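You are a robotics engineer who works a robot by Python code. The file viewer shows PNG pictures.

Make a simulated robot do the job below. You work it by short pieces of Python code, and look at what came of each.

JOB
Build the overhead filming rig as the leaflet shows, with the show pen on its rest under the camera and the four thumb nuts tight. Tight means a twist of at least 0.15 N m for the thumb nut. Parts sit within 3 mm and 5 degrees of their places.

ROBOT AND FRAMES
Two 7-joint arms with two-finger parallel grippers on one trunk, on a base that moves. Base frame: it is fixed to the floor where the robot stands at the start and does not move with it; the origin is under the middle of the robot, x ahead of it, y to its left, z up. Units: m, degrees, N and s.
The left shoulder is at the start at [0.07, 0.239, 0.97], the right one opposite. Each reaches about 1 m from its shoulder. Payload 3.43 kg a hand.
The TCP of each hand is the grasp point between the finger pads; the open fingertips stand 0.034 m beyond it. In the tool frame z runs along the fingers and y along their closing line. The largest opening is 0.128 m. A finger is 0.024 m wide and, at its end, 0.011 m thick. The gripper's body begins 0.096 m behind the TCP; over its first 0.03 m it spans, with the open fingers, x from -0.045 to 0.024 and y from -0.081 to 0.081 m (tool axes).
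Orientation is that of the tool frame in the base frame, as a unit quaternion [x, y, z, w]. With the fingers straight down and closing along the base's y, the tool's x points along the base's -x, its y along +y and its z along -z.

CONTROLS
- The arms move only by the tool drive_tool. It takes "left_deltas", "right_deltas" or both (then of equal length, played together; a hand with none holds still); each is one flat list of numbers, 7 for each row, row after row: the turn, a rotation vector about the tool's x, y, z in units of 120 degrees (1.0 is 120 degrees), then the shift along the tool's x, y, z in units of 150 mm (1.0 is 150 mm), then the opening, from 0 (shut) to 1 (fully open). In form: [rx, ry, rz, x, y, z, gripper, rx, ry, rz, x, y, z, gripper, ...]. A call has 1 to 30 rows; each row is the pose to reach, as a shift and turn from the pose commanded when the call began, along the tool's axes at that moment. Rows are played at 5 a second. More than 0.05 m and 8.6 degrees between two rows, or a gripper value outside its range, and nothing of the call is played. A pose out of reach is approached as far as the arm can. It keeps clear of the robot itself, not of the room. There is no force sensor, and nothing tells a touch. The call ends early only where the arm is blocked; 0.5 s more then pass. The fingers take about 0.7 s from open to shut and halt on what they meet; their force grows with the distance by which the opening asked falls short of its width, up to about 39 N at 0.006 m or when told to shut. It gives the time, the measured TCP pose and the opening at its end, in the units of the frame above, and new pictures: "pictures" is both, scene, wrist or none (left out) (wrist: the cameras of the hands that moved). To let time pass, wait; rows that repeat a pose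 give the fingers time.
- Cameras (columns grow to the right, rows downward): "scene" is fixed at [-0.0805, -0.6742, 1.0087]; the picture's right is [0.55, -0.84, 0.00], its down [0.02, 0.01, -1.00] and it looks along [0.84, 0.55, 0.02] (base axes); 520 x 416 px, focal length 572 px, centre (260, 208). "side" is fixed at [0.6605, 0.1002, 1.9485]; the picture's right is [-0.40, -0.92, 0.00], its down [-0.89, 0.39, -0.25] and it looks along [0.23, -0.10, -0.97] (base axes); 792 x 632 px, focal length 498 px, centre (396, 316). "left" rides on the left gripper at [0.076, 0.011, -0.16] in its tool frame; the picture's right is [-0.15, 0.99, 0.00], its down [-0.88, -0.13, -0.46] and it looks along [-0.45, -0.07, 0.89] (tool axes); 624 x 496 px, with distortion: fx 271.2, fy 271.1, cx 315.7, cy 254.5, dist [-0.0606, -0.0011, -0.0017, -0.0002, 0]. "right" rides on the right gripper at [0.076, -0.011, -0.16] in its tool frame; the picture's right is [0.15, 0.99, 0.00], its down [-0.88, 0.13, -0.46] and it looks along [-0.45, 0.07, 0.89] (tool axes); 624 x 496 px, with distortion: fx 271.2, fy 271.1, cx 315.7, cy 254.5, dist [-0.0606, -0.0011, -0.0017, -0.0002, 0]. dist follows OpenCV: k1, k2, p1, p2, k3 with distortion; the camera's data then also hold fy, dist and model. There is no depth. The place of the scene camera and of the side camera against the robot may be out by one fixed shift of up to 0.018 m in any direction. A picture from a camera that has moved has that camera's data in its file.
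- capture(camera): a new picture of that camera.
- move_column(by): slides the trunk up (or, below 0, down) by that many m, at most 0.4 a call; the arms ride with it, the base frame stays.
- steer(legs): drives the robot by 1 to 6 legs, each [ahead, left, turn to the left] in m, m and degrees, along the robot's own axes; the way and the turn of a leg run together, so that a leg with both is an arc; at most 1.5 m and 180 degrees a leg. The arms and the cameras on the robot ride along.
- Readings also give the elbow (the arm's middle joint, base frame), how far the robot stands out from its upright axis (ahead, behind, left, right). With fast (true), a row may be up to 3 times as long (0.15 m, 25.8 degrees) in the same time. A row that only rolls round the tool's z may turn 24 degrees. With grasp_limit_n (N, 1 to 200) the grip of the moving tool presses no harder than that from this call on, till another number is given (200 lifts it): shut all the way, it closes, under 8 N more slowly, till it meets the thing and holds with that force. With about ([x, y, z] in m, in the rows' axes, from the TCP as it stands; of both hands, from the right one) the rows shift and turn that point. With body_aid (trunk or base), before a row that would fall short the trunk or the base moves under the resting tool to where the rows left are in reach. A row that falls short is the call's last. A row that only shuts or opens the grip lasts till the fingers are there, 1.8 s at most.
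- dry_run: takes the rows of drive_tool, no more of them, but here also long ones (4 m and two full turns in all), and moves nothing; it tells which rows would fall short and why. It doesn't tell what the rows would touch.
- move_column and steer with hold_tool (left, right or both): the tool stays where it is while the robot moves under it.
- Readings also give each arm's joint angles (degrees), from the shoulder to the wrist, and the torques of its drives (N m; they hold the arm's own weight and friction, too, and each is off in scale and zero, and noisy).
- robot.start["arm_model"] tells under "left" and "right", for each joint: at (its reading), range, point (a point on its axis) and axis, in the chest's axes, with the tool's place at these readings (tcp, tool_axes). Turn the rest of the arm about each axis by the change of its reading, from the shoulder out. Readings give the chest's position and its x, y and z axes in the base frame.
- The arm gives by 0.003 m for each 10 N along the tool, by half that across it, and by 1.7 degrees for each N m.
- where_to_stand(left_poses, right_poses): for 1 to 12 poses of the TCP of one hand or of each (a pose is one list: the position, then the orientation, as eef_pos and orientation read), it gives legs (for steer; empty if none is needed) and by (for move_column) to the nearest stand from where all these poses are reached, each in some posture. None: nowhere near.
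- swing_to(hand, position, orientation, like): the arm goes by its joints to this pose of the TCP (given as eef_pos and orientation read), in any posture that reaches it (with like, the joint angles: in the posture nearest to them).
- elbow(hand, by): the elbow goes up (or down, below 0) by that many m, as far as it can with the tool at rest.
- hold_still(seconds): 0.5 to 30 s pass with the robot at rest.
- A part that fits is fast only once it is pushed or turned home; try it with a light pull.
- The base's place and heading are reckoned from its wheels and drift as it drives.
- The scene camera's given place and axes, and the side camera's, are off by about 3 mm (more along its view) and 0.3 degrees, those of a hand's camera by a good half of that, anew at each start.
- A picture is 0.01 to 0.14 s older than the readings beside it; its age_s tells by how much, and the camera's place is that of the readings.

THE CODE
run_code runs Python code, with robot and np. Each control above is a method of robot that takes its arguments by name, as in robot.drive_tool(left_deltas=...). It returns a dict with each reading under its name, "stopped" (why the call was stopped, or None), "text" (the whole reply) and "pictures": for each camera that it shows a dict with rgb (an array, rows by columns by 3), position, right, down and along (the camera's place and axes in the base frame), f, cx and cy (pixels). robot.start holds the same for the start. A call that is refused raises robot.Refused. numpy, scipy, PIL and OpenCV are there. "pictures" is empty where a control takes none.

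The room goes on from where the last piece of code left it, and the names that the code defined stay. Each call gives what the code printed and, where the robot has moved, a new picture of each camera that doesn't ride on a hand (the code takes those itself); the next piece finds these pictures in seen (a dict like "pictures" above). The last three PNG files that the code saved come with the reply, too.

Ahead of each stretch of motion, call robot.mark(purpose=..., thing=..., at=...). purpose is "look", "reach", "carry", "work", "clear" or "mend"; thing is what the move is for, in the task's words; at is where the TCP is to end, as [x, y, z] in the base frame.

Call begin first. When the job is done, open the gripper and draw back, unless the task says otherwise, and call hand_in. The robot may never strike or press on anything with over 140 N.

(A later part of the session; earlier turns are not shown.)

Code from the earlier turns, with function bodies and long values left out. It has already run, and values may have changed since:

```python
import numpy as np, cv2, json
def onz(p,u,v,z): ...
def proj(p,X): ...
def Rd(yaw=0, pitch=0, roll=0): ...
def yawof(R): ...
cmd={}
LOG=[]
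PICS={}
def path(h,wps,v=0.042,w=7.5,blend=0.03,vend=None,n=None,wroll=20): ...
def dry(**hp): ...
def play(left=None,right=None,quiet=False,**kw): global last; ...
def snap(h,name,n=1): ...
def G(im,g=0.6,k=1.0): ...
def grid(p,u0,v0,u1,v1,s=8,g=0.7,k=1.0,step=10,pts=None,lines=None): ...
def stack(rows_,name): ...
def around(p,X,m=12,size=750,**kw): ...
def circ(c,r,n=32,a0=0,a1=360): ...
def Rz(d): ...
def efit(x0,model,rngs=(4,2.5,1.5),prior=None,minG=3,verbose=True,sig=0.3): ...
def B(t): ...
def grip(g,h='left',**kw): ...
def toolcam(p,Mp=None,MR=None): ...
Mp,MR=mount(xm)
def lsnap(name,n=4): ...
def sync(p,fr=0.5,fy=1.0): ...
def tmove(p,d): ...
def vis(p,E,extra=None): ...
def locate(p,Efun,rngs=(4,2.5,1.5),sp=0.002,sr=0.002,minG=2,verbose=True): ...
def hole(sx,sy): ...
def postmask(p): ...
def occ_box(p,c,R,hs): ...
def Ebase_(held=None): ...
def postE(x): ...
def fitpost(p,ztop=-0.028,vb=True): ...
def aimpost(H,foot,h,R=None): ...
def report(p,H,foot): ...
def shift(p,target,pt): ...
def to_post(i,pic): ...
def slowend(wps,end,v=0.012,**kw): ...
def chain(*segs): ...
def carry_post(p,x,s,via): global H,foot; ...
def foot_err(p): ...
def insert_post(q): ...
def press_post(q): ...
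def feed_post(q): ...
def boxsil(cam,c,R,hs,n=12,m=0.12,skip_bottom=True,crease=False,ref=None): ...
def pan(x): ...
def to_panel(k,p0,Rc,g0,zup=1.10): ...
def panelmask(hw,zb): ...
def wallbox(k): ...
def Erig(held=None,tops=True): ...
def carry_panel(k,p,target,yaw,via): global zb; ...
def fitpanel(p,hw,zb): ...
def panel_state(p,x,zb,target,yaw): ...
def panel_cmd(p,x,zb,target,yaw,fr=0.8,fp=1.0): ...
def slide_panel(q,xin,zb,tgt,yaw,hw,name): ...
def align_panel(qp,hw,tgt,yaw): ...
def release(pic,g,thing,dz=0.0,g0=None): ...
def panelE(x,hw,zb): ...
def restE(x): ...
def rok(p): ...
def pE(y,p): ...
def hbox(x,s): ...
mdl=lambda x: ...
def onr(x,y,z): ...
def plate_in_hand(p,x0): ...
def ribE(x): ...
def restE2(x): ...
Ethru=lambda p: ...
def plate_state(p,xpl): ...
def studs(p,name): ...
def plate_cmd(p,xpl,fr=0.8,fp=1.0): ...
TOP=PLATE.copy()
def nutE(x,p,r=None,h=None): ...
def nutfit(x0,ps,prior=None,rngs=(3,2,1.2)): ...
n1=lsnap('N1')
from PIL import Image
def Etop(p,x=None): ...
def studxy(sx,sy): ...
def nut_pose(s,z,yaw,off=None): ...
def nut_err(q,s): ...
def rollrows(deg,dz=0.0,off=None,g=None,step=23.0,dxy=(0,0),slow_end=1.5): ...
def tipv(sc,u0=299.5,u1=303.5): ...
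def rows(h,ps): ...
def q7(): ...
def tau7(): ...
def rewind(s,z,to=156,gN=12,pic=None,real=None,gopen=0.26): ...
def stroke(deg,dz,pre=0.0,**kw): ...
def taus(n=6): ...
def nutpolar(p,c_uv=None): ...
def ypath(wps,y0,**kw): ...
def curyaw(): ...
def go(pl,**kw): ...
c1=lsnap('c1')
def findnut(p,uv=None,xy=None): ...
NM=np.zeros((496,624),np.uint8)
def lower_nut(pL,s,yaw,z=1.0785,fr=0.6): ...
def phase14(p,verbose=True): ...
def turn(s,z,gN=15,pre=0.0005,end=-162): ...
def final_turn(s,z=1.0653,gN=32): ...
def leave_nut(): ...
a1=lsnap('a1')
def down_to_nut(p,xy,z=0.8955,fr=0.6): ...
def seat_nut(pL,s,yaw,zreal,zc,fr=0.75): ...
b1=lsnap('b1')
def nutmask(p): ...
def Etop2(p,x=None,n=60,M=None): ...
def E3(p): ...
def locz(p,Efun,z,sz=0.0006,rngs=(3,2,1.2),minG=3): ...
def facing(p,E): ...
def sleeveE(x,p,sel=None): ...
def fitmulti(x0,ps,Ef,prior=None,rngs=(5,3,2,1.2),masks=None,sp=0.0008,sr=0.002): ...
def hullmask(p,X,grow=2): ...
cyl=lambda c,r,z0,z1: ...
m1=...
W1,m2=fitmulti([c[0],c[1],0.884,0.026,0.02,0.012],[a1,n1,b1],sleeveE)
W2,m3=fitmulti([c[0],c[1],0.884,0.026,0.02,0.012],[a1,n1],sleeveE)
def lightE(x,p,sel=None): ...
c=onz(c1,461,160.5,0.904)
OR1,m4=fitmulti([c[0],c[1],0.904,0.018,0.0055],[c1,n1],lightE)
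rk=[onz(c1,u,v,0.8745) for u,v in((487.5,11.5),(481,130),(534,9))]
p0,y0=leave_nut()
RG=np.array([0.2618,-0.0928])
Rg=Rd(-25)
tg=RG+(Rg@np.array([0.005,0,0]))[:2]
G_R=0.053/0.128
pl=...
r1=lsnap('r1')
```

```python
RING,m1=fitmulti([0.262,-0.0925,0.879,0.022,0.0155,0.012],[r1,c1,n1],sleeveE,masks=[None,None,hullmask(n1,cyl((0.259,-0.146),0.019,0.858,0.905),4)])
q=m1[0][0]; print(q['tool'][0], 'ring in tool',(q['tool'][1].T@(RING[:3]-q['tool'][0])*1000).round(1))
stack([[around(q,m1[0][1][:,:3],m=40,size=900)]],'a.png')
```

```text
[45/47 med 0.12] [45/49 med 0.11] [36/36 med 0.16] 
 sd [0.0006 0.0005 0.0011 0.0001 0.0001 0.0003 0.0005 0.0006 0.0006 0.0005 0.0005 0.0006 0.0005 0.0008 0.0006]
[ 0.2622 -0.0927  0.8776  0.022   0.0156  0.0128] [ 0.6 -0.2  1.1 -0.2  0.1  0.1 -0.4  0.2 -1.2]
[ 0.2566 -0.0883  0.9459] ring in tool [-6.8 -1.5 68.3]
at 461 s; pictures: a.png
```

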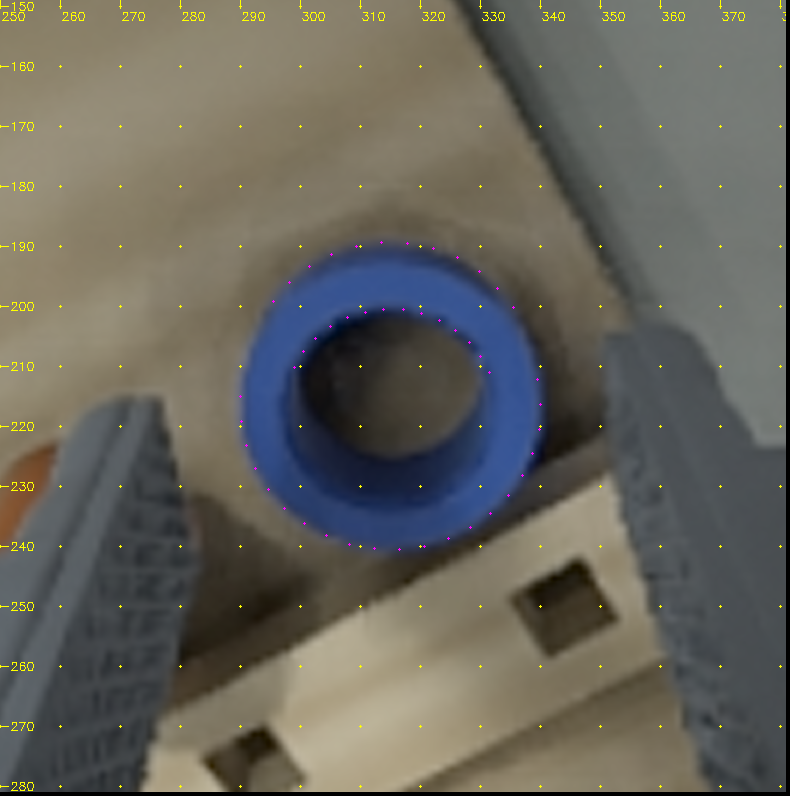

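```python
def descend(q,tg,g,fr=0.6,via=0.018,R1=None):
    c0=cmd['left'][0].copy(); sync(q,0.5,0.7); cmd['left'][0]=cmd['left'][0]*fr+c0*(1-fr)
    p0,Rc,g0=cmd['left']; Rc=Rd(yawof(Rc)) if R1 is None else R1; tg=np.array(tg,float)
    zv=max(tg[2]+via,p0[2]-0.014) if via>0.01 else tg[2]+via
    play(left=path('left',[(np.array([tg[0],tg[1],min(zv,p0[2]-0.004)]),Rc,g),(tg,Rc,g)],v=0.015,blend=0.005))
    return lsnap('_d')
tg=RING[:2]+(Rd(-25)@np.array([0.005,0,0]))[:2]
r2=descend(q,(tg[0],tg[1],0.9028),0.052/0.128)
def fit1(x,p,Ef,fix,**kw):
    x=np.array(x,float); y,m=fitmulti(x,[p],Ef,prior=lambda y:(y-x)[fix]/1e-4,sp=1e-5,**kw)
    print('in tool',(p['tool'][1].T@(y[:3]-p['tool'][0])*1000).round(2),'tool z',p['tool'][0][2].round(4)); return y,m
y,m=fit1(RING,r2,sleeveE,[3,4,5])
stack([[around(r2,m[0][1][:,:3],m=40,size=900)]],'a.png')
```

```text
t=463.2 left cmd [ 0.2577 -0.0906  0.9028] err mm [-0.6 -0.1 -0.8] rot [0.   0.   0.15] w 0.0515 
   q [79.5, 64.1, -95.4, 57.7, 94.2, -74.9, -31.4] tau [22.37, 5.85, 9.83, -1.22, -0.23, 0.14, 0.14] elbow [-0.066 -0.165  1.224]
[43/46 med 0.19] 
 sd [0.0003 0.0002 0.0008 0.0001 0.0001 0.0001 0.     0.     0.    ]
[ 0.2626 -0.0928  0.8771  0.0221  0.0156  0.0128] [ 0. -0.  0.]
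in tool [-6.67  1.16 24.55] tool z 0.9016
at 463 s; pictures: scene, side, a.png
```

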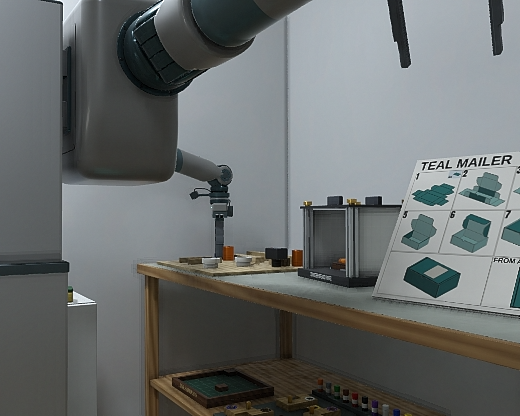

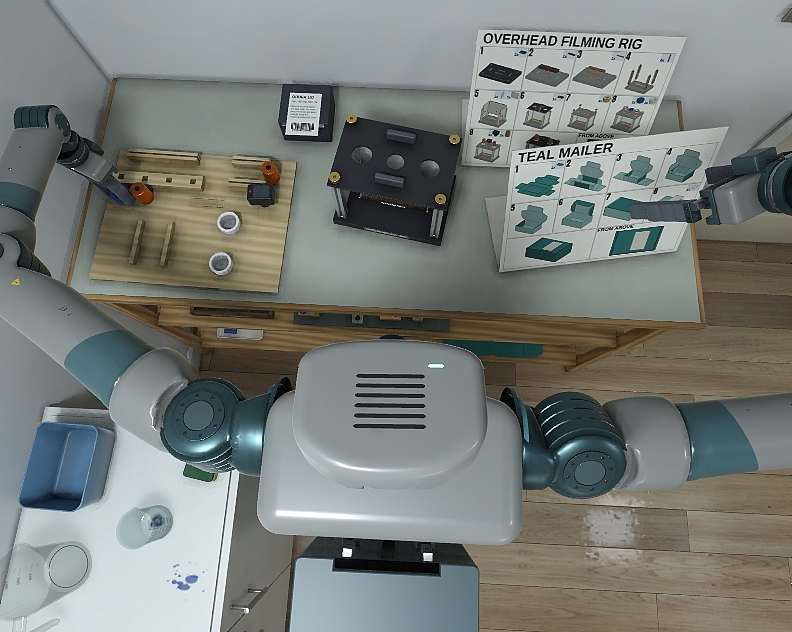

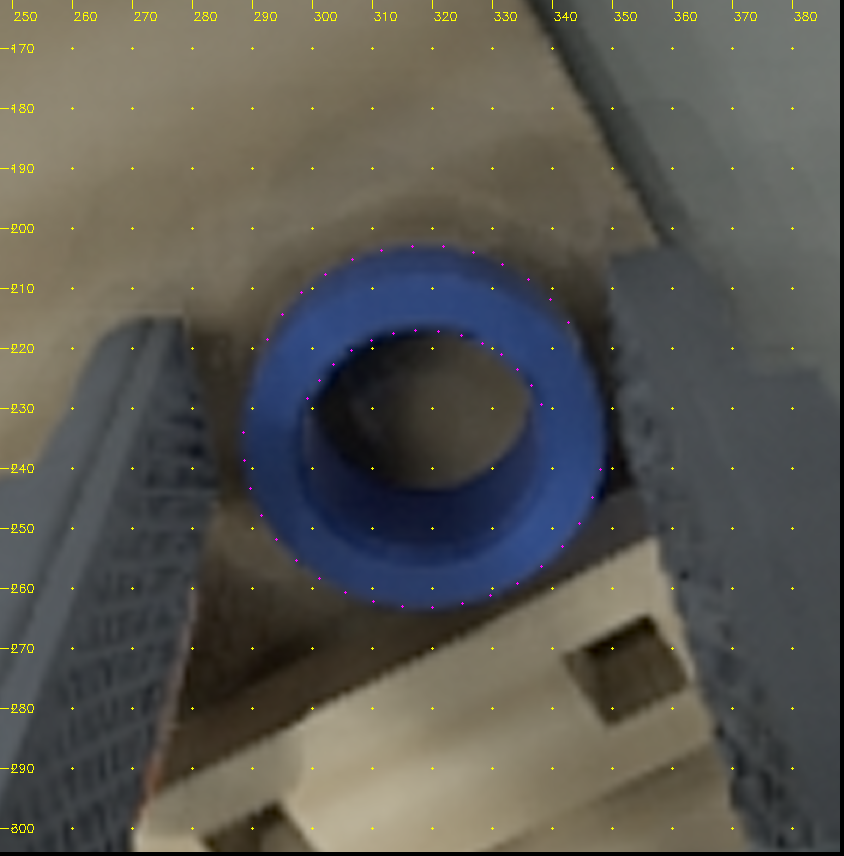

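```python
grip(0.0,grasp_limit_n=200)
r3=lsnap('r3'); y,m=fit1(y,r3,sleeveE,[3,4,5])
stack([[around(r3,m[0][1][:,:3],m=30,size=800)]],'a.png')
```

```text
t=464.2 left cmd [ 0.2577 -0.0906  0.9028] err mm [-1.  -1.8 -1.7] rot [-0.    0.11  0.1 ] w 0.0428 
   q [79.5, 64.0, -95.4, 57.6, 94.2, -75.0, -31.4] tau [22.34, 4.0, 9.65, -2.12, -0.08, 0.15, 0.13] elbow [-0.064 -0.161  1.226]
[36/38 med 0.17] 
 sd [0.0003 0.0002 0.0008 0.0001 0.0001 0.0001 0.     0.     0.    ]
[ 0.2619 -0.0945  0.8768  0.0221  0.0156  0.0128] [ 0. -0.  0.]
in tool [-6.64 -0.14 24.78] tool z 0.9016
at 464 s; pictures: scene, side, a.png
```

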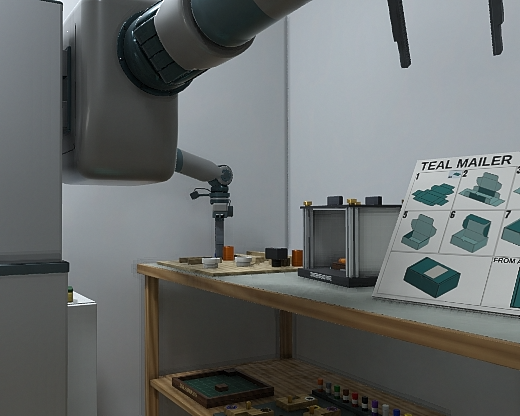

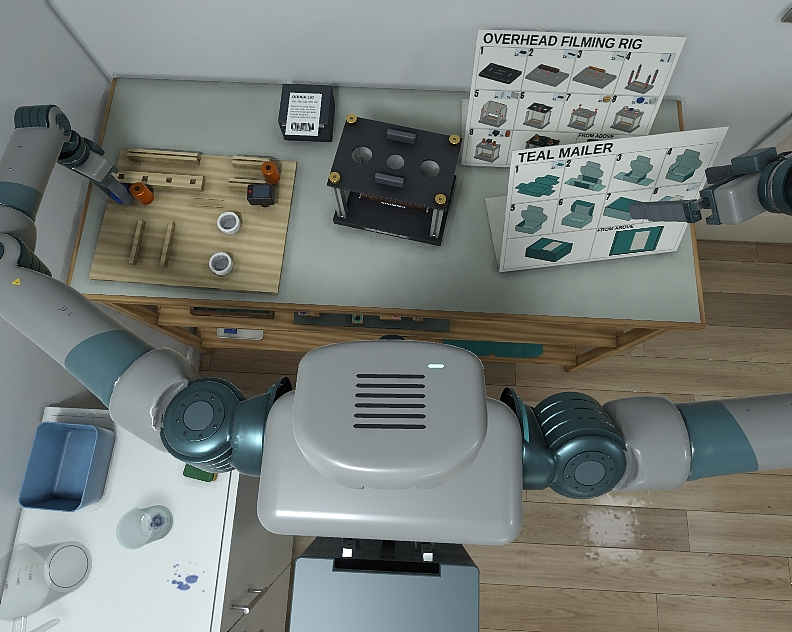

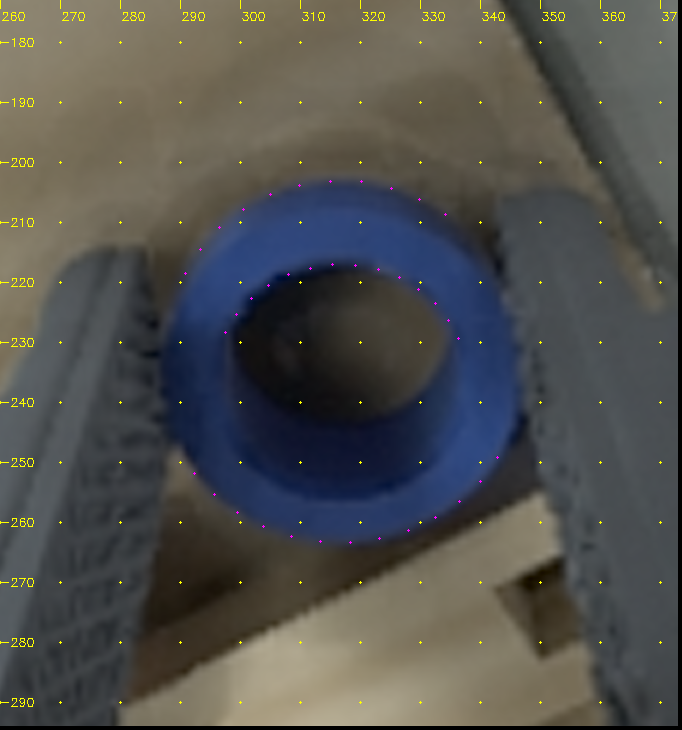

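```python
HOLD=np.array([-0.0065,-0.0001,0.0243]); HH=0.0198   # top centre in the tool, height
YR=-10.8
def hole3(k): return (Rz(TOP[3])@np.array([0,k*TOP[9],0]))[:2]+TOP[:2]
s=hole3(0)
def part_pose(s,z,yaw):
    R_=Rd(yaw); o=R_@np.array([HOLD[0],HOLD[1],0]); return np.array([s[0]-o[0],s[1]-o[1],z]),R_
def part_err(q,s):
    P_,R_=q['tool']; b=P_+R_@(HOLD+[0,0,HH]); print('bottom vs hole mm',((b[:2]-s)*1000).round(2),'z',b[2].round(4),'tilt deg',np.degrees(R_[:2,2]).round(2),'yaw',round(yawof(R_),1)); return b
p0,Rc,g=cmd['left']; P1,R1=part_pose(s,1.10,YR)
robot.mark(purpose="carry",thing="blue ring",at=B((P1[0],P1[1],1.063)))
pl=ypath([(p0+[-0.002,0,0.085],-25,0),((0.265,-0.40,1.12),-18,0),((P1[0],P1[1]+0.02,1.12),YR,0),(P1,YR,0)],-25,v=0.044,w=8.2,blend=0.03)
print(len(pl)); dry(left=pl); go(pl)
r4=lsnap('r4')
def heldmask(p,r,z0,z1,grow=3):
    tc=toolcam(p,Mp,MR); M=hullmask(tc,cyl(HOLD,r,z0,z1),grow); w=p['w']/2
    for sg in(-1,1):
        M|=hullmask(tc,np.array([(x,sg*y,z) for x in(-0.013,0.013) for y,z in((w,0.035),(w+0.012,0.035),(w+0.02,-0.003),(w+0.032,-0.09),(w,-0.09))]),grow)
    return M
def plate_mask(p,extra):
    global NM
    sv=NM; NM=extra; M=nutmask(p); NM=sv
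    for sx in(-1,1):
        Xb=np.array([(sx*x,y,z) for x in(0.045,0.059) for y in(-0.031,0.031) for z in(0,0.023)])@Rz(TOP[3]).T+TOP[:3]
        M|=hullmask(p,Xb,1)
    return M
Ering=lambda p:Etop2(p,M=plate_mask(p,heldmask(p,0.0225,HOLD[2],HOLD[2]+HH-0.006)))
r4L=locate(r4,Ering,minG=3); part_err(r4L,s)
stack([[grid(r4L,100,60,530,320,3,pts=r4L['E'][:,:3],step=20)]],'a.png')
```

```text
20
every row is in reach
t=469.6 left cmd [ 0.273  -0.7465  1.1   ] err mm [-1.  -3.1 -0.5] rot [ 0.13 -0.1   0.17] w 0.0428 
   q [98.5, 17.5, -91.0, 89.4, 97.8, -91.6, 61.5] tau [30.21, -0.17, 11.97, -1.33, -0.16, 0.1, 0.04] elbow [ 0.134 -0.437  1.324]
[149/180 med 0.13] 
 sd [0.0001 0.0002 0.0001 0.0014 0.0011 0.0004]
tool [ 0.2717 -0.7479  1.1003] d mm [0.9 0.9 1.1] deg [-0.02 -0.   -0.08] | vs cmd [-1.4 -1.4  0.3] [ 0.06 -0.15 -0.03]
bottom vs hole mm [-1.26 -1.38] z 1.0562 tilt deg [0.15 0.06] yaw -10.8
at 470 s; pictures: scene, side, a.png
```

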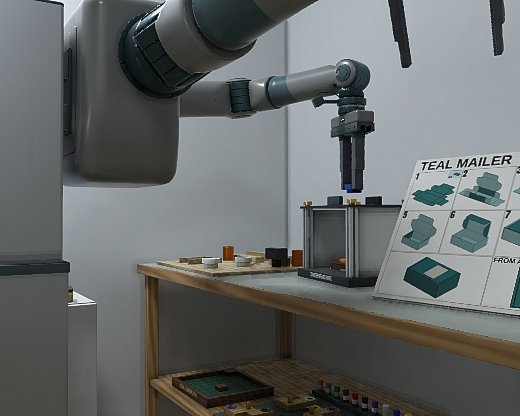

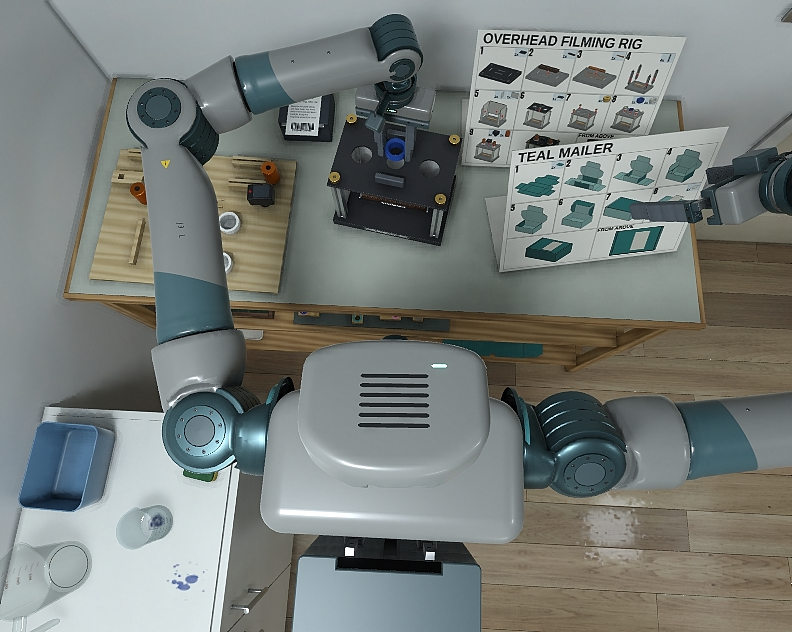

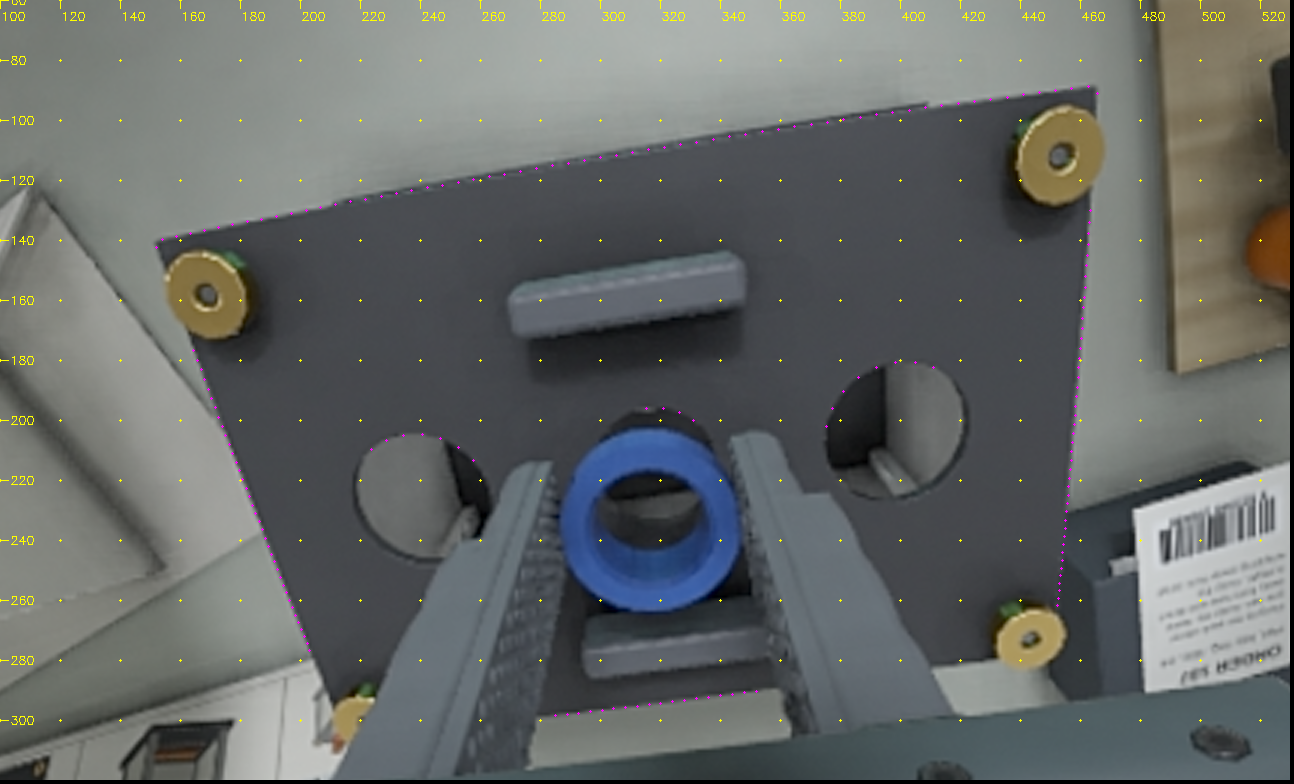

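```python
def lower_part(pL,s,zb,Ef,fr=0.6,yaw=None):
    yaw=YR if yaw is None else yaw
    c0=cmd['left'][0].copy(); sync(pL,0.5,0.7); cmd['left'][0]=cmd['left'][0]*fr+c0*(1-fr)
    P1,R1=part_pose(s,zb+HOLD[2]+HH,yaw)
    play(left=path('left',[(P1+[0,0,0.010],R1,0),(P1,R1,0)],v=0.014,blend=0.006))
    q=locate(lsnap('_l'),Ef,minG=3); return q,part_err(q,s)
r5,b=lower_part(r4L,s,1.0298,Ering)
y,m=fit1([*(r5['tool'][0]+r5['tool'][1]@HOLD),0.0221,0.0156,0.0128],r5,sleeveE,[3,4,5])
stack([[grid(r5,270,185,365,275,9,pts=np.vstack([m[0][1][:,:3],circ((s[0],s[1],TOP[2]),TOP[7],36)[:,:3]]),step=20)]],'a.png')
```

```text
t=470.9 left cmd [ 0.273  -0.7465  1.0739] err mm [1.1 0.2 0.4] rot [-0.18  0.44  0.02] w 0.0428 
   q [96.5, 17.8, -92.4, 89.6, 96.4, -89.4, 61.1] tau [31.21, -1.7, 11.87, -2.54, -0.27, 0.12, 0.08] elbow [ 0.134 -0.432  1.311]
[152/157 med 0.10] 
 sd [0.0001 0.0002 0.0001 0.0015 0.0013 0.0003]
tool [ 0.2736 -0.746   1.0739] d mm [0.7 0.3 0.4] deg [-0.04  0.07 -0.05] | vs cmd [ 0.5  0.5 -0. ] [-0.28  0.29 -0.07]
bottom vs hole mm [0.33 0.24] z 1.0298 tilt deg [-0.29 -0.28] yaw -10.9
[39/40 med 0.20] 
 sd [0.0003 0.0001 0.0008 0.0001 0.0001 0.0001 0.     0.     0.    ]
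[ 0.2794 -0.7474  1.0506  0.022   0.0157  0.0128] [ 0. -0.  0.]
in tool [-6.03 -0.14 23.27] tool z 1.0739
at 471 s; pictures: scene, side, a.png
```

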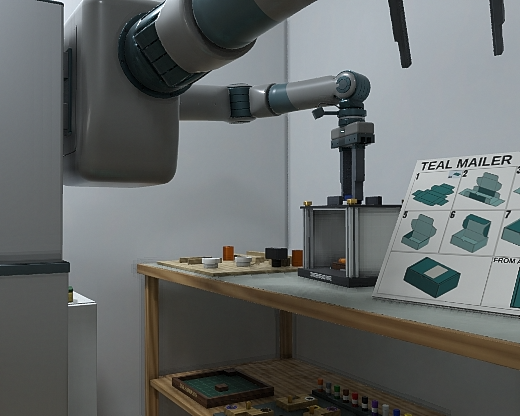

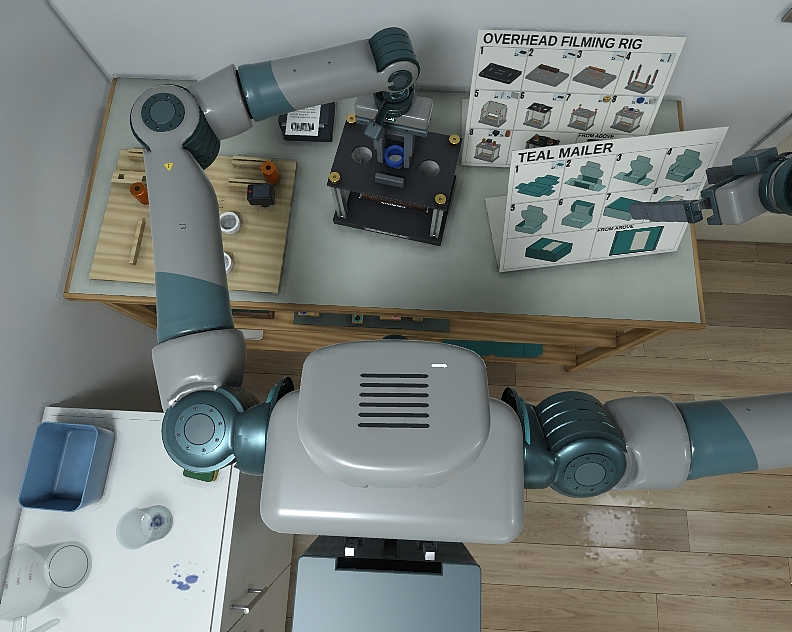

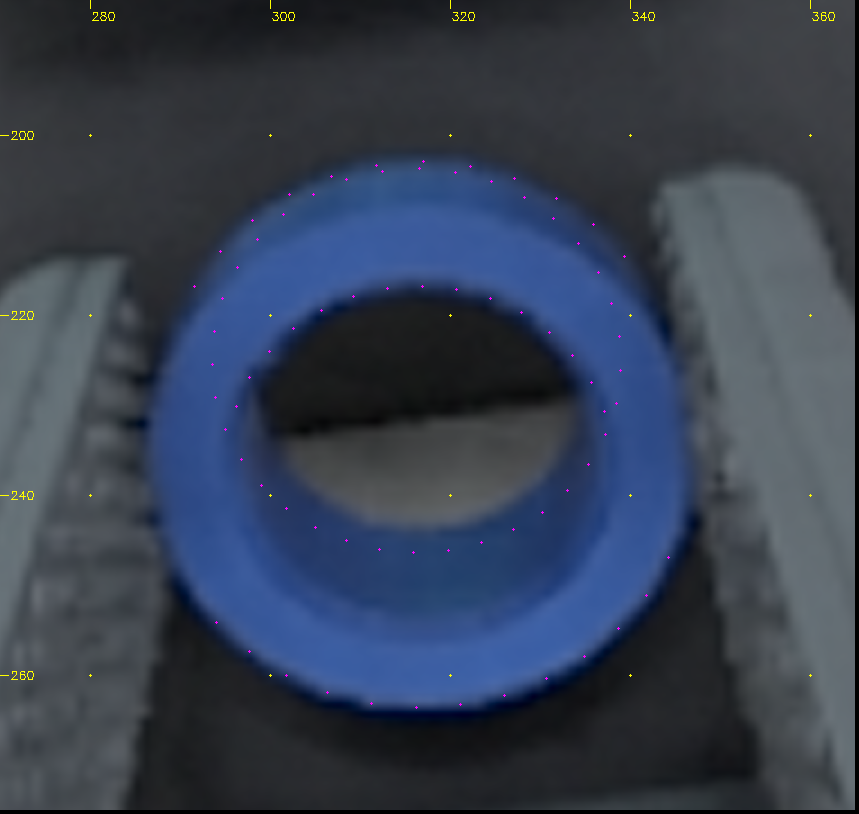

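```python
def push_in(pL,s,zc,Ef,fr=0.7,yaw=None,n=5):
    yaw=YR if yaw is None else yaw
    c0=cmd['left'][0].copy(); sync(pL,0.5,0.7); cmd['left'][0][:2]=cmd['left'][0][:2]*fr+c0[:2]*(1-fr)
    P1,R1=part_pose(s,zc,yaw); z0=cmd['left'][0][2]
    zs=np.r_[z0-0.0008,z0-0.0025,np.linspace(z0-0.0025,zc,n)[1:]]
    play(left=[(np.array([P1[0],P1[1],z]),R1,0) for z in zs])
    q=locate(lsnap('_s'),Ef,minG=3); return q,part_err(q,s)
r6,b=push_in(r5,s,1.0605,Ering)
y,m=fit1([*(r6['tool'][0]+r6['tool'][1]@HOLD),0.0221,0.0156,0.0128],r6,sleeveE,[3,4,5])
stack([[grid(r6,270,185,365,275,8,pts=m[0][1][:,:3],step=20),grid(snap('scene','sc',6),335,188,375,215,18,g=0.8)]],'a.png')
```

```text
t=472.4 left cmd [ 0.273  -0.7465  1.0605] err mm [ 0.8 -0.3  2.9] rot [0.23 0.03 0.02] w 0.0428 
   q [95.7, 17.6, -92.9, 89.8, 95.2, -88.9, 61.5] tau [28.32, -0.57, 10.84, -0.81, 0.0, 0.16, 0.13] elbow [ 0.137 -0.436  1.304]
[152/156 med 0.11] 
 sd [0.0001 0.0002 0.0001 0.0015 0.0012 0.0003]
tool [ 0.2737 -0.7467  1.0624] d mm [0.9 0.1 0. ] deg [ 0.01  0.09 -0.11] | vs cmd [ 0.6 -0.2  1.9] [ 0.16  0.02 -0.03]
bottom vs hole mm [ 0.64 -0.08] z 1.0183 tilt deg [-0.02  0.16] yaw -10.8
[34/39 med 0.16] 
 sd [0.0003 0.0001 0.0008 0.0001 0.0001 0.0001 0.     0.     0.    ]
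[ 0.2797 -0.7478  1.039   0.022   0.0157  0.0128] [ 0. -0.  0.]
in tool [-6.12 -0.05 23.43] tool z 1.0624
at 472 s; pictures: scene, side, a.png
```

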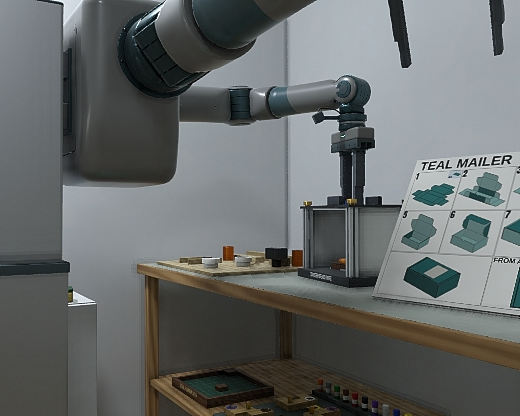

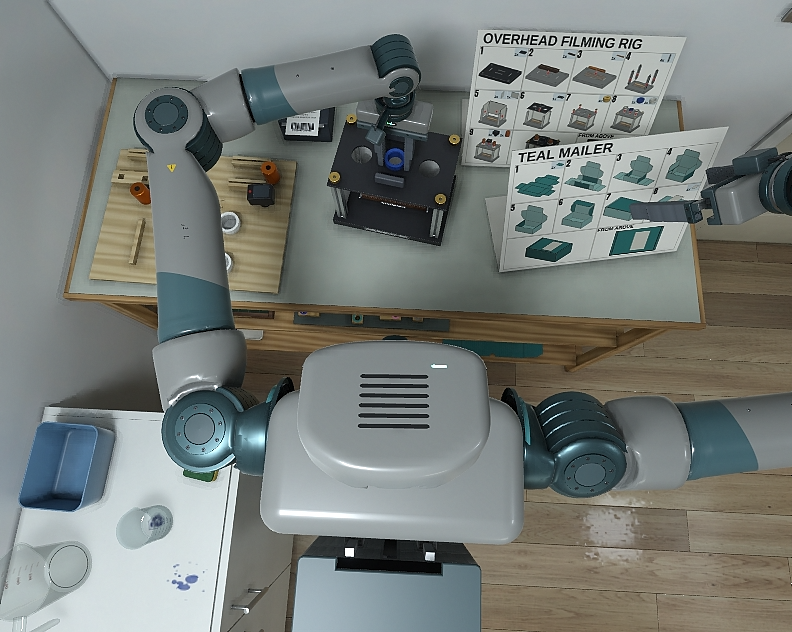

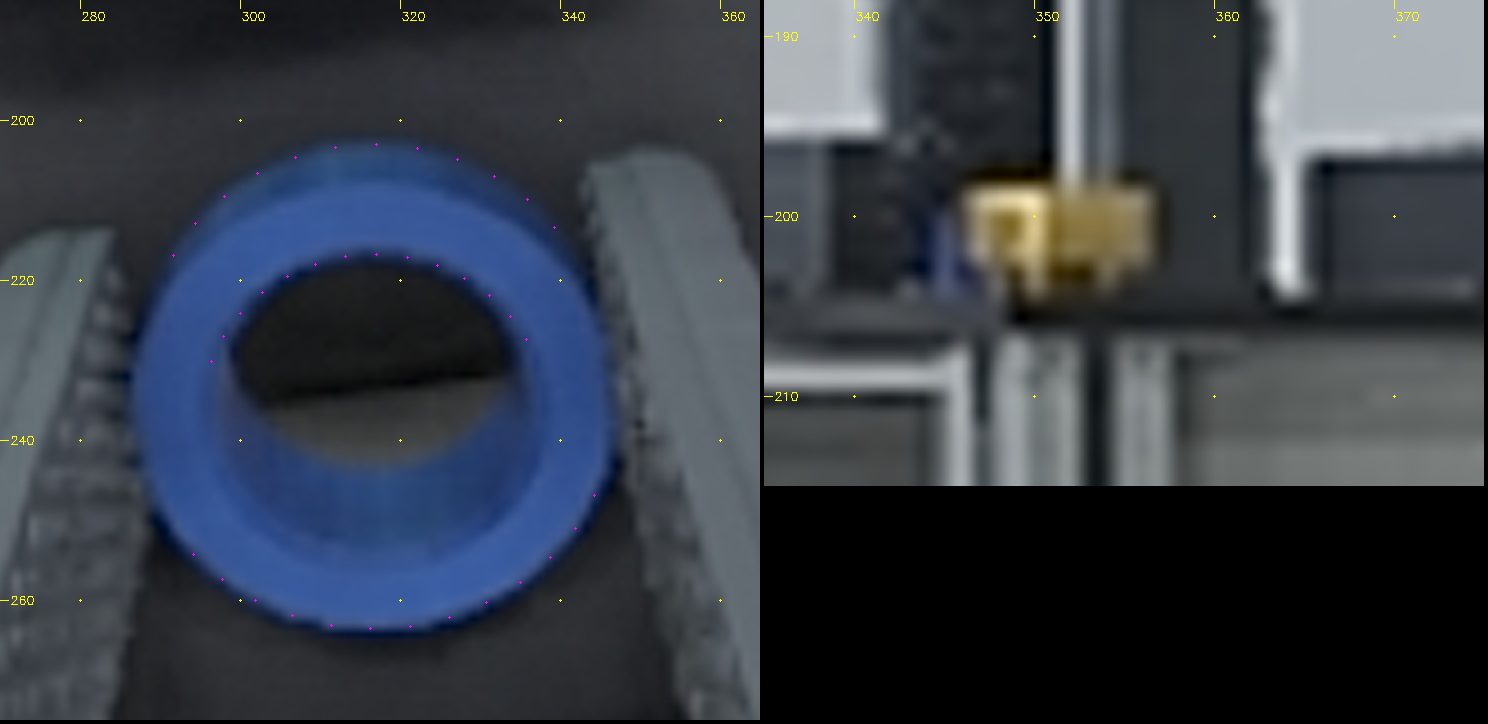

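```python
def press_pull(q,Ef,thing,over=0.008,pull=0.003):
    zr=q['tool'][0][2]; p0,Rc,g=cmd['left']; p0=p0.copy(); at=lambda z:(np.array([p0[0],p0[1],z]),Rc,g)
    robot.mark(purpose="work",thing=thing,at=B((p0[0],p0[1],zr)))
    play(left=[at((p0[2]+zr-over)/2),at(zr-over)])
    a=locate(lsnap('_p'),Ef,minG=3); z1=a['tool'][0][2]
    play(left=[at(z1-over/2),at(z1),at(z1+pull)])
    b=locate(lsnap('_u'),Ef,minG=3); print('rest',round(zr,4),'pressed',round(z1,4),'pulled',round(b['tool'][0][2],4),'cmd',round(z1+pull,4)); return a,b
r7,r8=press_pull(r6,Ering,"blue ring")
for p in (r7,r8): y,m=fit1([*(p['tool'][0]+p['tool'][1]@HOLD),0.0221,0.0156,0.0128],p,sleeveE,[3,4,5])
stack([[grid(r8,270,185,365,275,8,pts=m[0][1][:,:3],step=20),grid(snap('scene','sc',6),335,188,375,215,18,g=0.8)]],'a.png')
```

```text
t=473.0 left cmd [ 0.273  -0.7465  1.0544] err mm [ 0.7 -0.3  8.9] rot [ 0.02 -0.11  0.02] w 0.0428 
   q [95.6, 17.7, -92.8, 89.8, 95.1, -88.8, 61.4] tau [22.4, -3.12, 6.35, -0.25, 0.22, 0.3, 0.06] elbow [ 0.137 -0.436  1.304]
[154/156 med 0.10] 
 sd [0.0001 0.0002 0.0001 0.0015 0.0012 0.0003]
tool [ 0.2736 -0.7465  1.0623] d mm [0.6 0.2 0.4] deg [-0.1   0.08  0.  ] | vs cmd [0.6 0.  7.9] [-0.08 -0.08 -0.01]
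t=474.2 left cmd [ 0.273  -0.7465  1.0653] err mm [ 0.  -1.2 -0.3] rot [ 0.33  0.16 -0.09] w 0.0428 
   q [95.9, 17.6, -92.6, 89.9, 95.4, -89.3, 61.5] tau [31.07, -1.89, 11.6, -1.89, -0.1, 0.11, 0.1] elbow [ 0.135 -0.436  1.306]
[151/154 med 0.10] 
 sd [0.0001 0.0002 0.0001 0.0015 0.0012 0.0003]
tool [ 0.2731 -0.7467  1.0656] d mm [0.4 0.7 1.2] deg [ 0.01  0.13 -0.04] | vs cmd [ 0.1 -0.2  0.2] [ 0.27  0.11 -0.09]
rest 1.0624 pressed 1.0623 pulled 1.0656 cmd 1.0653
[36/40 med 0.13] 
 sd [0.0003 0.0001 0.0008 0.0001 0.0001 0.0001 0.     0.     0.    ]
[ 0.2797 -0.7477  1.039   0.022   0.0158  0.0128] [ 0. -0.  0.]
in tool [-6.13 -0.03 23.36] tool z 1.0623
[34/39 med 0.14] 
 sd [0.0003 0.0001 0.0008 0.0001 0.0001 0.0001 0.     0.     0.    ]
[ 0.2791 -0.7478  1.042   0.022   0.0157  0.0128] [ 0. -0.  0.]
in tool [-6.16 -0.02 23.56] tool z 1.0656
at 474 s; pictures: scene, side, a.png
```

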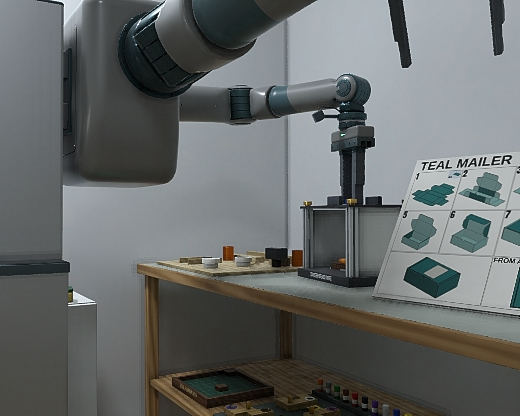

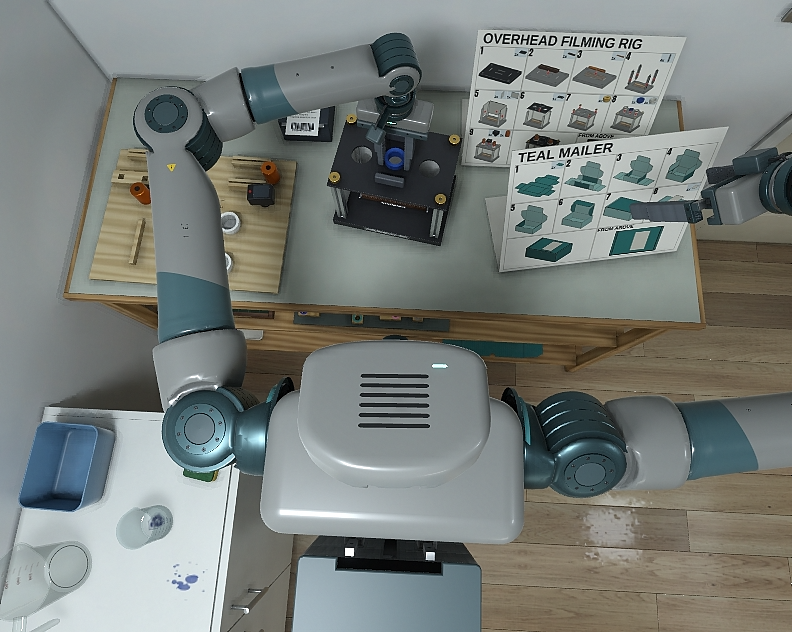

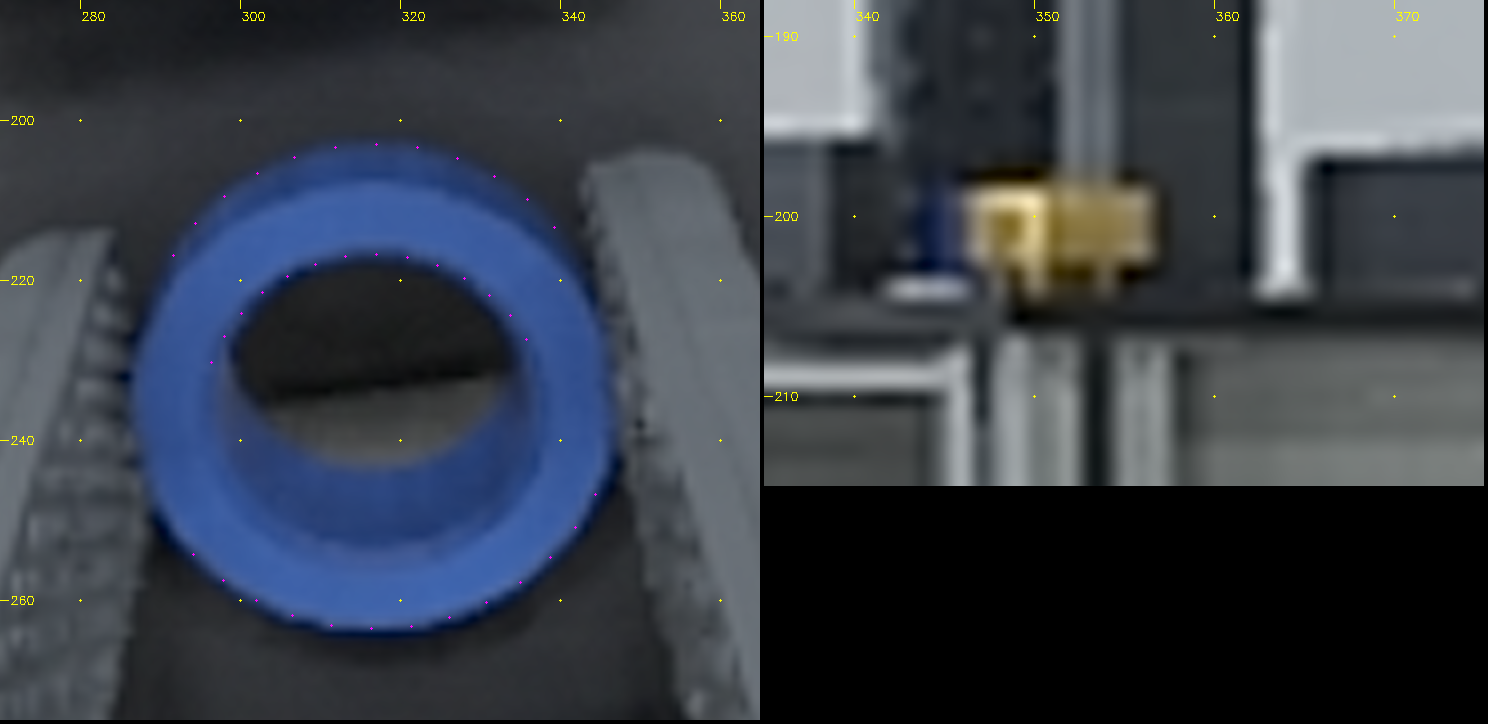

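```python
for e in LOG:
    if e['h']=='left' and e['t']<212 and e['cp'][1]<-0.58 and e['cp'][2]<1.08:
        print(round(e['t'],1),e['cp'].round(4),'err',((e['p']-e['cp'])*1000).round(1),'z',round(e['p'][2],4),'w',e['w'],'tau',e['tau'][0],e['tau'][2])
```

```text
25.2 [ 0.277  -0.7476  0.965 ] err [-0.8 -1.9 -1.5] z 0.9635 w 0.0355 tau 31.29 11.69
26.6 [ 0.2802 -0.7456  0.9184] err [0.3 1.1 2.1] z 0.9205 w 0.0355 tau 31.72 11.34
27.8 [ 0.2802 -0.7463  0.911 ] err [-0.5 -0.1  0.6] z 0.9116 w 0.0355 tau 31.4 11.32
28.3 [ 0.2805 -0.7465  0.9108] err [-0.5 -0.1  0.8] z 0.9116 w 0.0512 tau 31.25 11.63
47.9 [ 0.2739 -0.757   0.9408] err [-0.1  0.3  0.6] z 0.9414 w 0.0137 tau 30.29 11.55
49.5 [ 0.2754 -0.7562  0.9235] err [-0.6  0.3  0.1] z 0.9236 w 0.0137 tau 30.11 11.46
50.1 [ 0.2757 -0.7562  0.9225] err [-0.6  0.2  1.3] z 0.9238 w 0.0258 tau 29.06 10.16
63.0 [ 0.3281 -0.8686  1.0309] err [ 2.8 -2.   0. ] z 1.0309 w 0.0196 tau 34.34 10.17
64.4 [ 0.3274 -0.8681  1.0141] err [-1.1  1.4  0.1] z 1.0142 w 0.0196 tau 32.87 10.29
66.0 [ 0.3279 -0.8693  1.0049] err [-2.   2.1  2.3] z 1.0072 w 0.0196 tau 31.77 10.16
67.1 [ 0.3279 -0.8693  0.9999] err [-0.4  2.  -0.1] z 0.9998 w 0.0196 tau 32.52 9.72
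68.2 [ 0.3279 -0.8693  0.9869] err [-0.5  1.2  7. ] z 0.9939 w 0.0196 tau 24.31 5.77
69.2 [ 0.3279 -0.8693  0.9967] err [-0.6  1.3 -2.8] z 0.9939 w 0.0196 tau 37.02 11.23
70.1 [ 0.3273 -0.8688  0.9964] err [-1.   1.7  2.6] z 0.999 w 0.0354 tau 32.74 10.73
83.9 [ 0.1901 -0.8423  1.0154] err [ 1.8 -1.3  0.9] z 1.0163 w 0.0194 tau 30.19 11.53
84.8 [ 0.1879 -0.8411  1.0089] err [1.6 0.5 1.8] z 1.0107 w 0.0194 tau 29.39 11.45
86.4 [ 0.1874 -0.8411  0.9982] err [ 1.9 -0.7  2. ] z 1.0002 w 0.0194 tau 30.03 11.15
87.6 [ 0.1874 -0.8411  0.9832] err [ 2.6 -1.4  8.1] z 0.9913 w 0.0194 tau 19.29 3.56
88.3 [ 0.1874 -0.8411  0.9938] err [ 2.7 -1.3 -2.5] z 0.9913 w 0.0194 tau 30.69 11.11
89.1 [ 0.1897 -0.8426  0.9957] err [ 0.2  0.5 -1.1] z 0.9946 w 0.0356 tau 28.95 11.22
102.4 [ 0.3684 -0.6521  1.0121] err [1.4 1.  1.4] z 1.0135 w 0.0198 tau 33.16 11.59
103.4 [ 0.3669 -0.6532  1.0062] err [2.  1.4 1.9] z 1.0081 w 0.0198 tau 33.77 10.81
105.2 [ 0.3665 -0.6546  0.9951] err [0.8 0.2 1. ] z 0.9961 w 0.0198 tau 32.95 10.75
106.4 [ 0.3665 -0.6546  0.9809] err [1.3 1.9 8.5] z 0.9894 w 0.0198 tau 21.73 5.76
107.2 [ 0.3665 -0.6546  0.9921] err [ 1.4  1.8 -2.7] z 0.9894 w 0.0198 tau 34.97 13.06
108.3 [ 0.3687 -0.6527  0.9928] err [-1.  -1.  -0.2] z 0.9926 w 0.0357 tau 33.75 10.45
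120.9 [ 0.2308 -0.6261  1.014 ] err [-1.4 -1.1  0.3] z 1.0143 w 0.0195 tau 28.61 12.23
121.9 [ 0.2298 -0.6254  1.0079] err [-0.9 -2.1  1. ] z 1.0089 w 0.0195 tau 28.03 11.95
123.7 [ 0.2299 -0.6251  0.9965] err [-1.1 -1.1  0.1] z 0.9966 w 0.0195 tau 28.57 11.52
125.0 [ 0.2299 -0.6251  0.9829] err [-1.  -1.2  7.8] z 0.9907 w 0.0195 tau 19.19 5.66
125.9 [ 0.2299 -0.6251  0.9943] err [-0.8 -1.1 -3.6] z 0.9907 w 0.0195 tau 33.2 15.43
126.6 [ 0.2295 -0.6262  0.9949] err [-1.1  0.7  1.6] z 0.9965 w 0.0355 tau 27.69 11.73
143.1 [ 0.2592 -0.853   1.0765] err [-0.8 -1.8  1.9] z 1.0784 w 0.0021 tau 30.91 11.1
144.9 [ 0.2591 -0.8532  1.0104] err [ 0.7 -1.2  1.8] z 1.0122 w 0.0021 tau 30.47 10.29
145.7 [ 0.2591 -0.8532  1.0007] err [ 1.1 -2.6  6.1] z 1.0068 w 0.0021 tau 25.53 8.16
147.3 [ 0.2591 -0.8532  1.0082] err [ 0.8 -0.9  2.2] z 1.0104 w 0.0021 tau 31.65 11.31
148.1 [ 0.2591 -0.8532  1.0052] err [ 1.6 -1.2  1.1] z 1.0063 w 0.0021 tau 30.24 10.65
148.8 [ 0.2603 -0.855   1.0072] err [ 0.4  0.3 -1. ] z 1.0062 w 0.027 tau 30.43 10.47
164.2 [ 0.2985 -0.6368  1.0655] err [ 1.1 -3.4  0.5] z 1.066 w 0.0023 tau 30.14 11.87
166.0 [ 0.2988 -0.6368  1.0018] err [ 0.4 -2.7  5.9] z 1.0077 w 0.0023 tau 25.15 7.6
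166.9 [ 0.3006 -0.6398  1.0077] err [-2.2 -0.2 -0.2] z 1.0075 w 0.0273 tau 30.76 11.08
182.8 [ 0.3478 -0.7586  1.0643] err [ 0.5 -1.3  1.5] z 1.0658 w 0.0024 tau 33.5 10.73
184.6 [ 0.3471 -0.7588  1.0005] err [ 0.5 -1.   5.9] z 1.0064 w 0.0024 tau 28.18 7.38
185.4 [ 0.3479 -0.7592  1.005 ] err [-0.9 -0.5  1.2] z 1.0062 w 0.0265 tau 33.89 10.41
203.3 [ 0.2783 -0.7464  1.0701] err [1.1 0.6 1.1] z 1.0712 w 0.1155 tau 32.02 12.34
204.6 [ 0.2783 -0.7466  1.0557] err [ 0.4 -0.7  8.2] z 1.0639 w 0.1155 tau 23.62 6.47
205.6 [ 0.2793 -0.7469  1.0654] err [ 0.7  0.2 -1.3] z 1.0641 w 0.1282 tau 31.01 11.71
at 474 s; pictures: none, as the robot has not moved
```

```python
np.set_printoptions(linewidth=200)
for k,z in (('sc5',1.0787),('sc6',1.0749),('sc7',1.0692),('sc8',1.0674),('sc11',1.0661),('sc25',1.0627)):
    I=PICS[k]['f32']@[0.3,0.59,0.11]
    print(k,z,'L',I[195:212,301:303].mean(1).round(0)); print('           R',I[195:212,314:316].mean(1).round(0))
I=PICS['sc5']['f32']@[0.3,0.59,0.11]; print('free',I[195:214,319:324].mean(1).round(0))
sc=PICS['sc5']; print(sc['position'],np.linalg.norm(sc['position'][:2]-studxy(-1,1)), (np.array([*studxy(-1,1),1.027])-sc['position'])@sc['along'])
stack([[grid(PICS['sd4'],600,85,680,140,12,step=0,g=1.0),grid(PICS['sd4'],610,45,690,100,12,step=0,g=1.0)]],'a.png')
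ims=[cv2.resize(np.clip(PICS[k].get('f32',PICS[k]['rgb']),0,255).astype(np.uint8),(416,330)) for k in ['L0','R0','L1','R1','L2','R2','L3','L4','L5']]
stack([ims[:3],ims[3:6],ims[6:]],'b.png')
```

```text
sc5 1.0787 L [ 85.  85.  80.  73.  63. 183. 163. 161. 161. 162. 180.  80.  27.  83. 173. 157. 156.]
           R [ 30.  30.  26.  24.  74. 186. 166. 163. 164. 170. 176.  32.  34.  91. 169.  24.  35.]
sc6 1.0749 L [ 86.  85.  85.  85.  80.  55. 126. 171. 161. 162. 181.  80.  26.  82. 173. 157. 157.]
           R [ 47.  45.  43.  43.  38.  23. 162. 171. 164. 169. 175.  32.  34.  90. 167.  24.  35.]
sc7 1.0692 L [ 89.  87.  84.  85.  84.  84.  80.  63.  93. 181. 182.  79.  23.  81. 173. 158. 158.]
           R [ 45.  45.  46.  44.  42.  39.  38.  22. 129. 182. 177.  34.  36.  92. 168.  24.  35.]
sc8 1.0674 L [ 88.  89.  87.  85.  85.  85.  84.  79.  46. 170. 186.  78.  23.  81. 173. 161. 159.]
           R [ 43.  40.  40.  38.  39.  38.  40.  39.  30. 193. 180.  32.  33.  92. 168.  24.  33.]
sc11 1.0661 L [ 87.  90.  88.  86.  86.  84.  84.  82.  78.  36. 213.  78.  20.  81. 182. 164. 162.]
           R [ 39.  40.  40.  40.  38.  40.  37.  39.  33.  28. 215.  37.  33.  92. 171.  25.  30.]
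sc25 1.0627 L [122. 123. 122. 122. 111. 111. 112. 106. 109. 108. 122.  65.  29.  81. 175. 160. 157.]
           R [183. 183. 182. 183. 171. 172. 172. 173. 173. 178. 175.  38.  36.  94. 170.  22.  35.]
free [165. 166. 166. 165. 165. 164. 164. 164. 164. 176. 133.  32.  33.  95. 169.  29.  49.  47.  52.]
[-0.6228 -1.7925  1.0087] 1.4453456727304665 1.438652396769023
at 474 s; pictures: a.png, b.png
```

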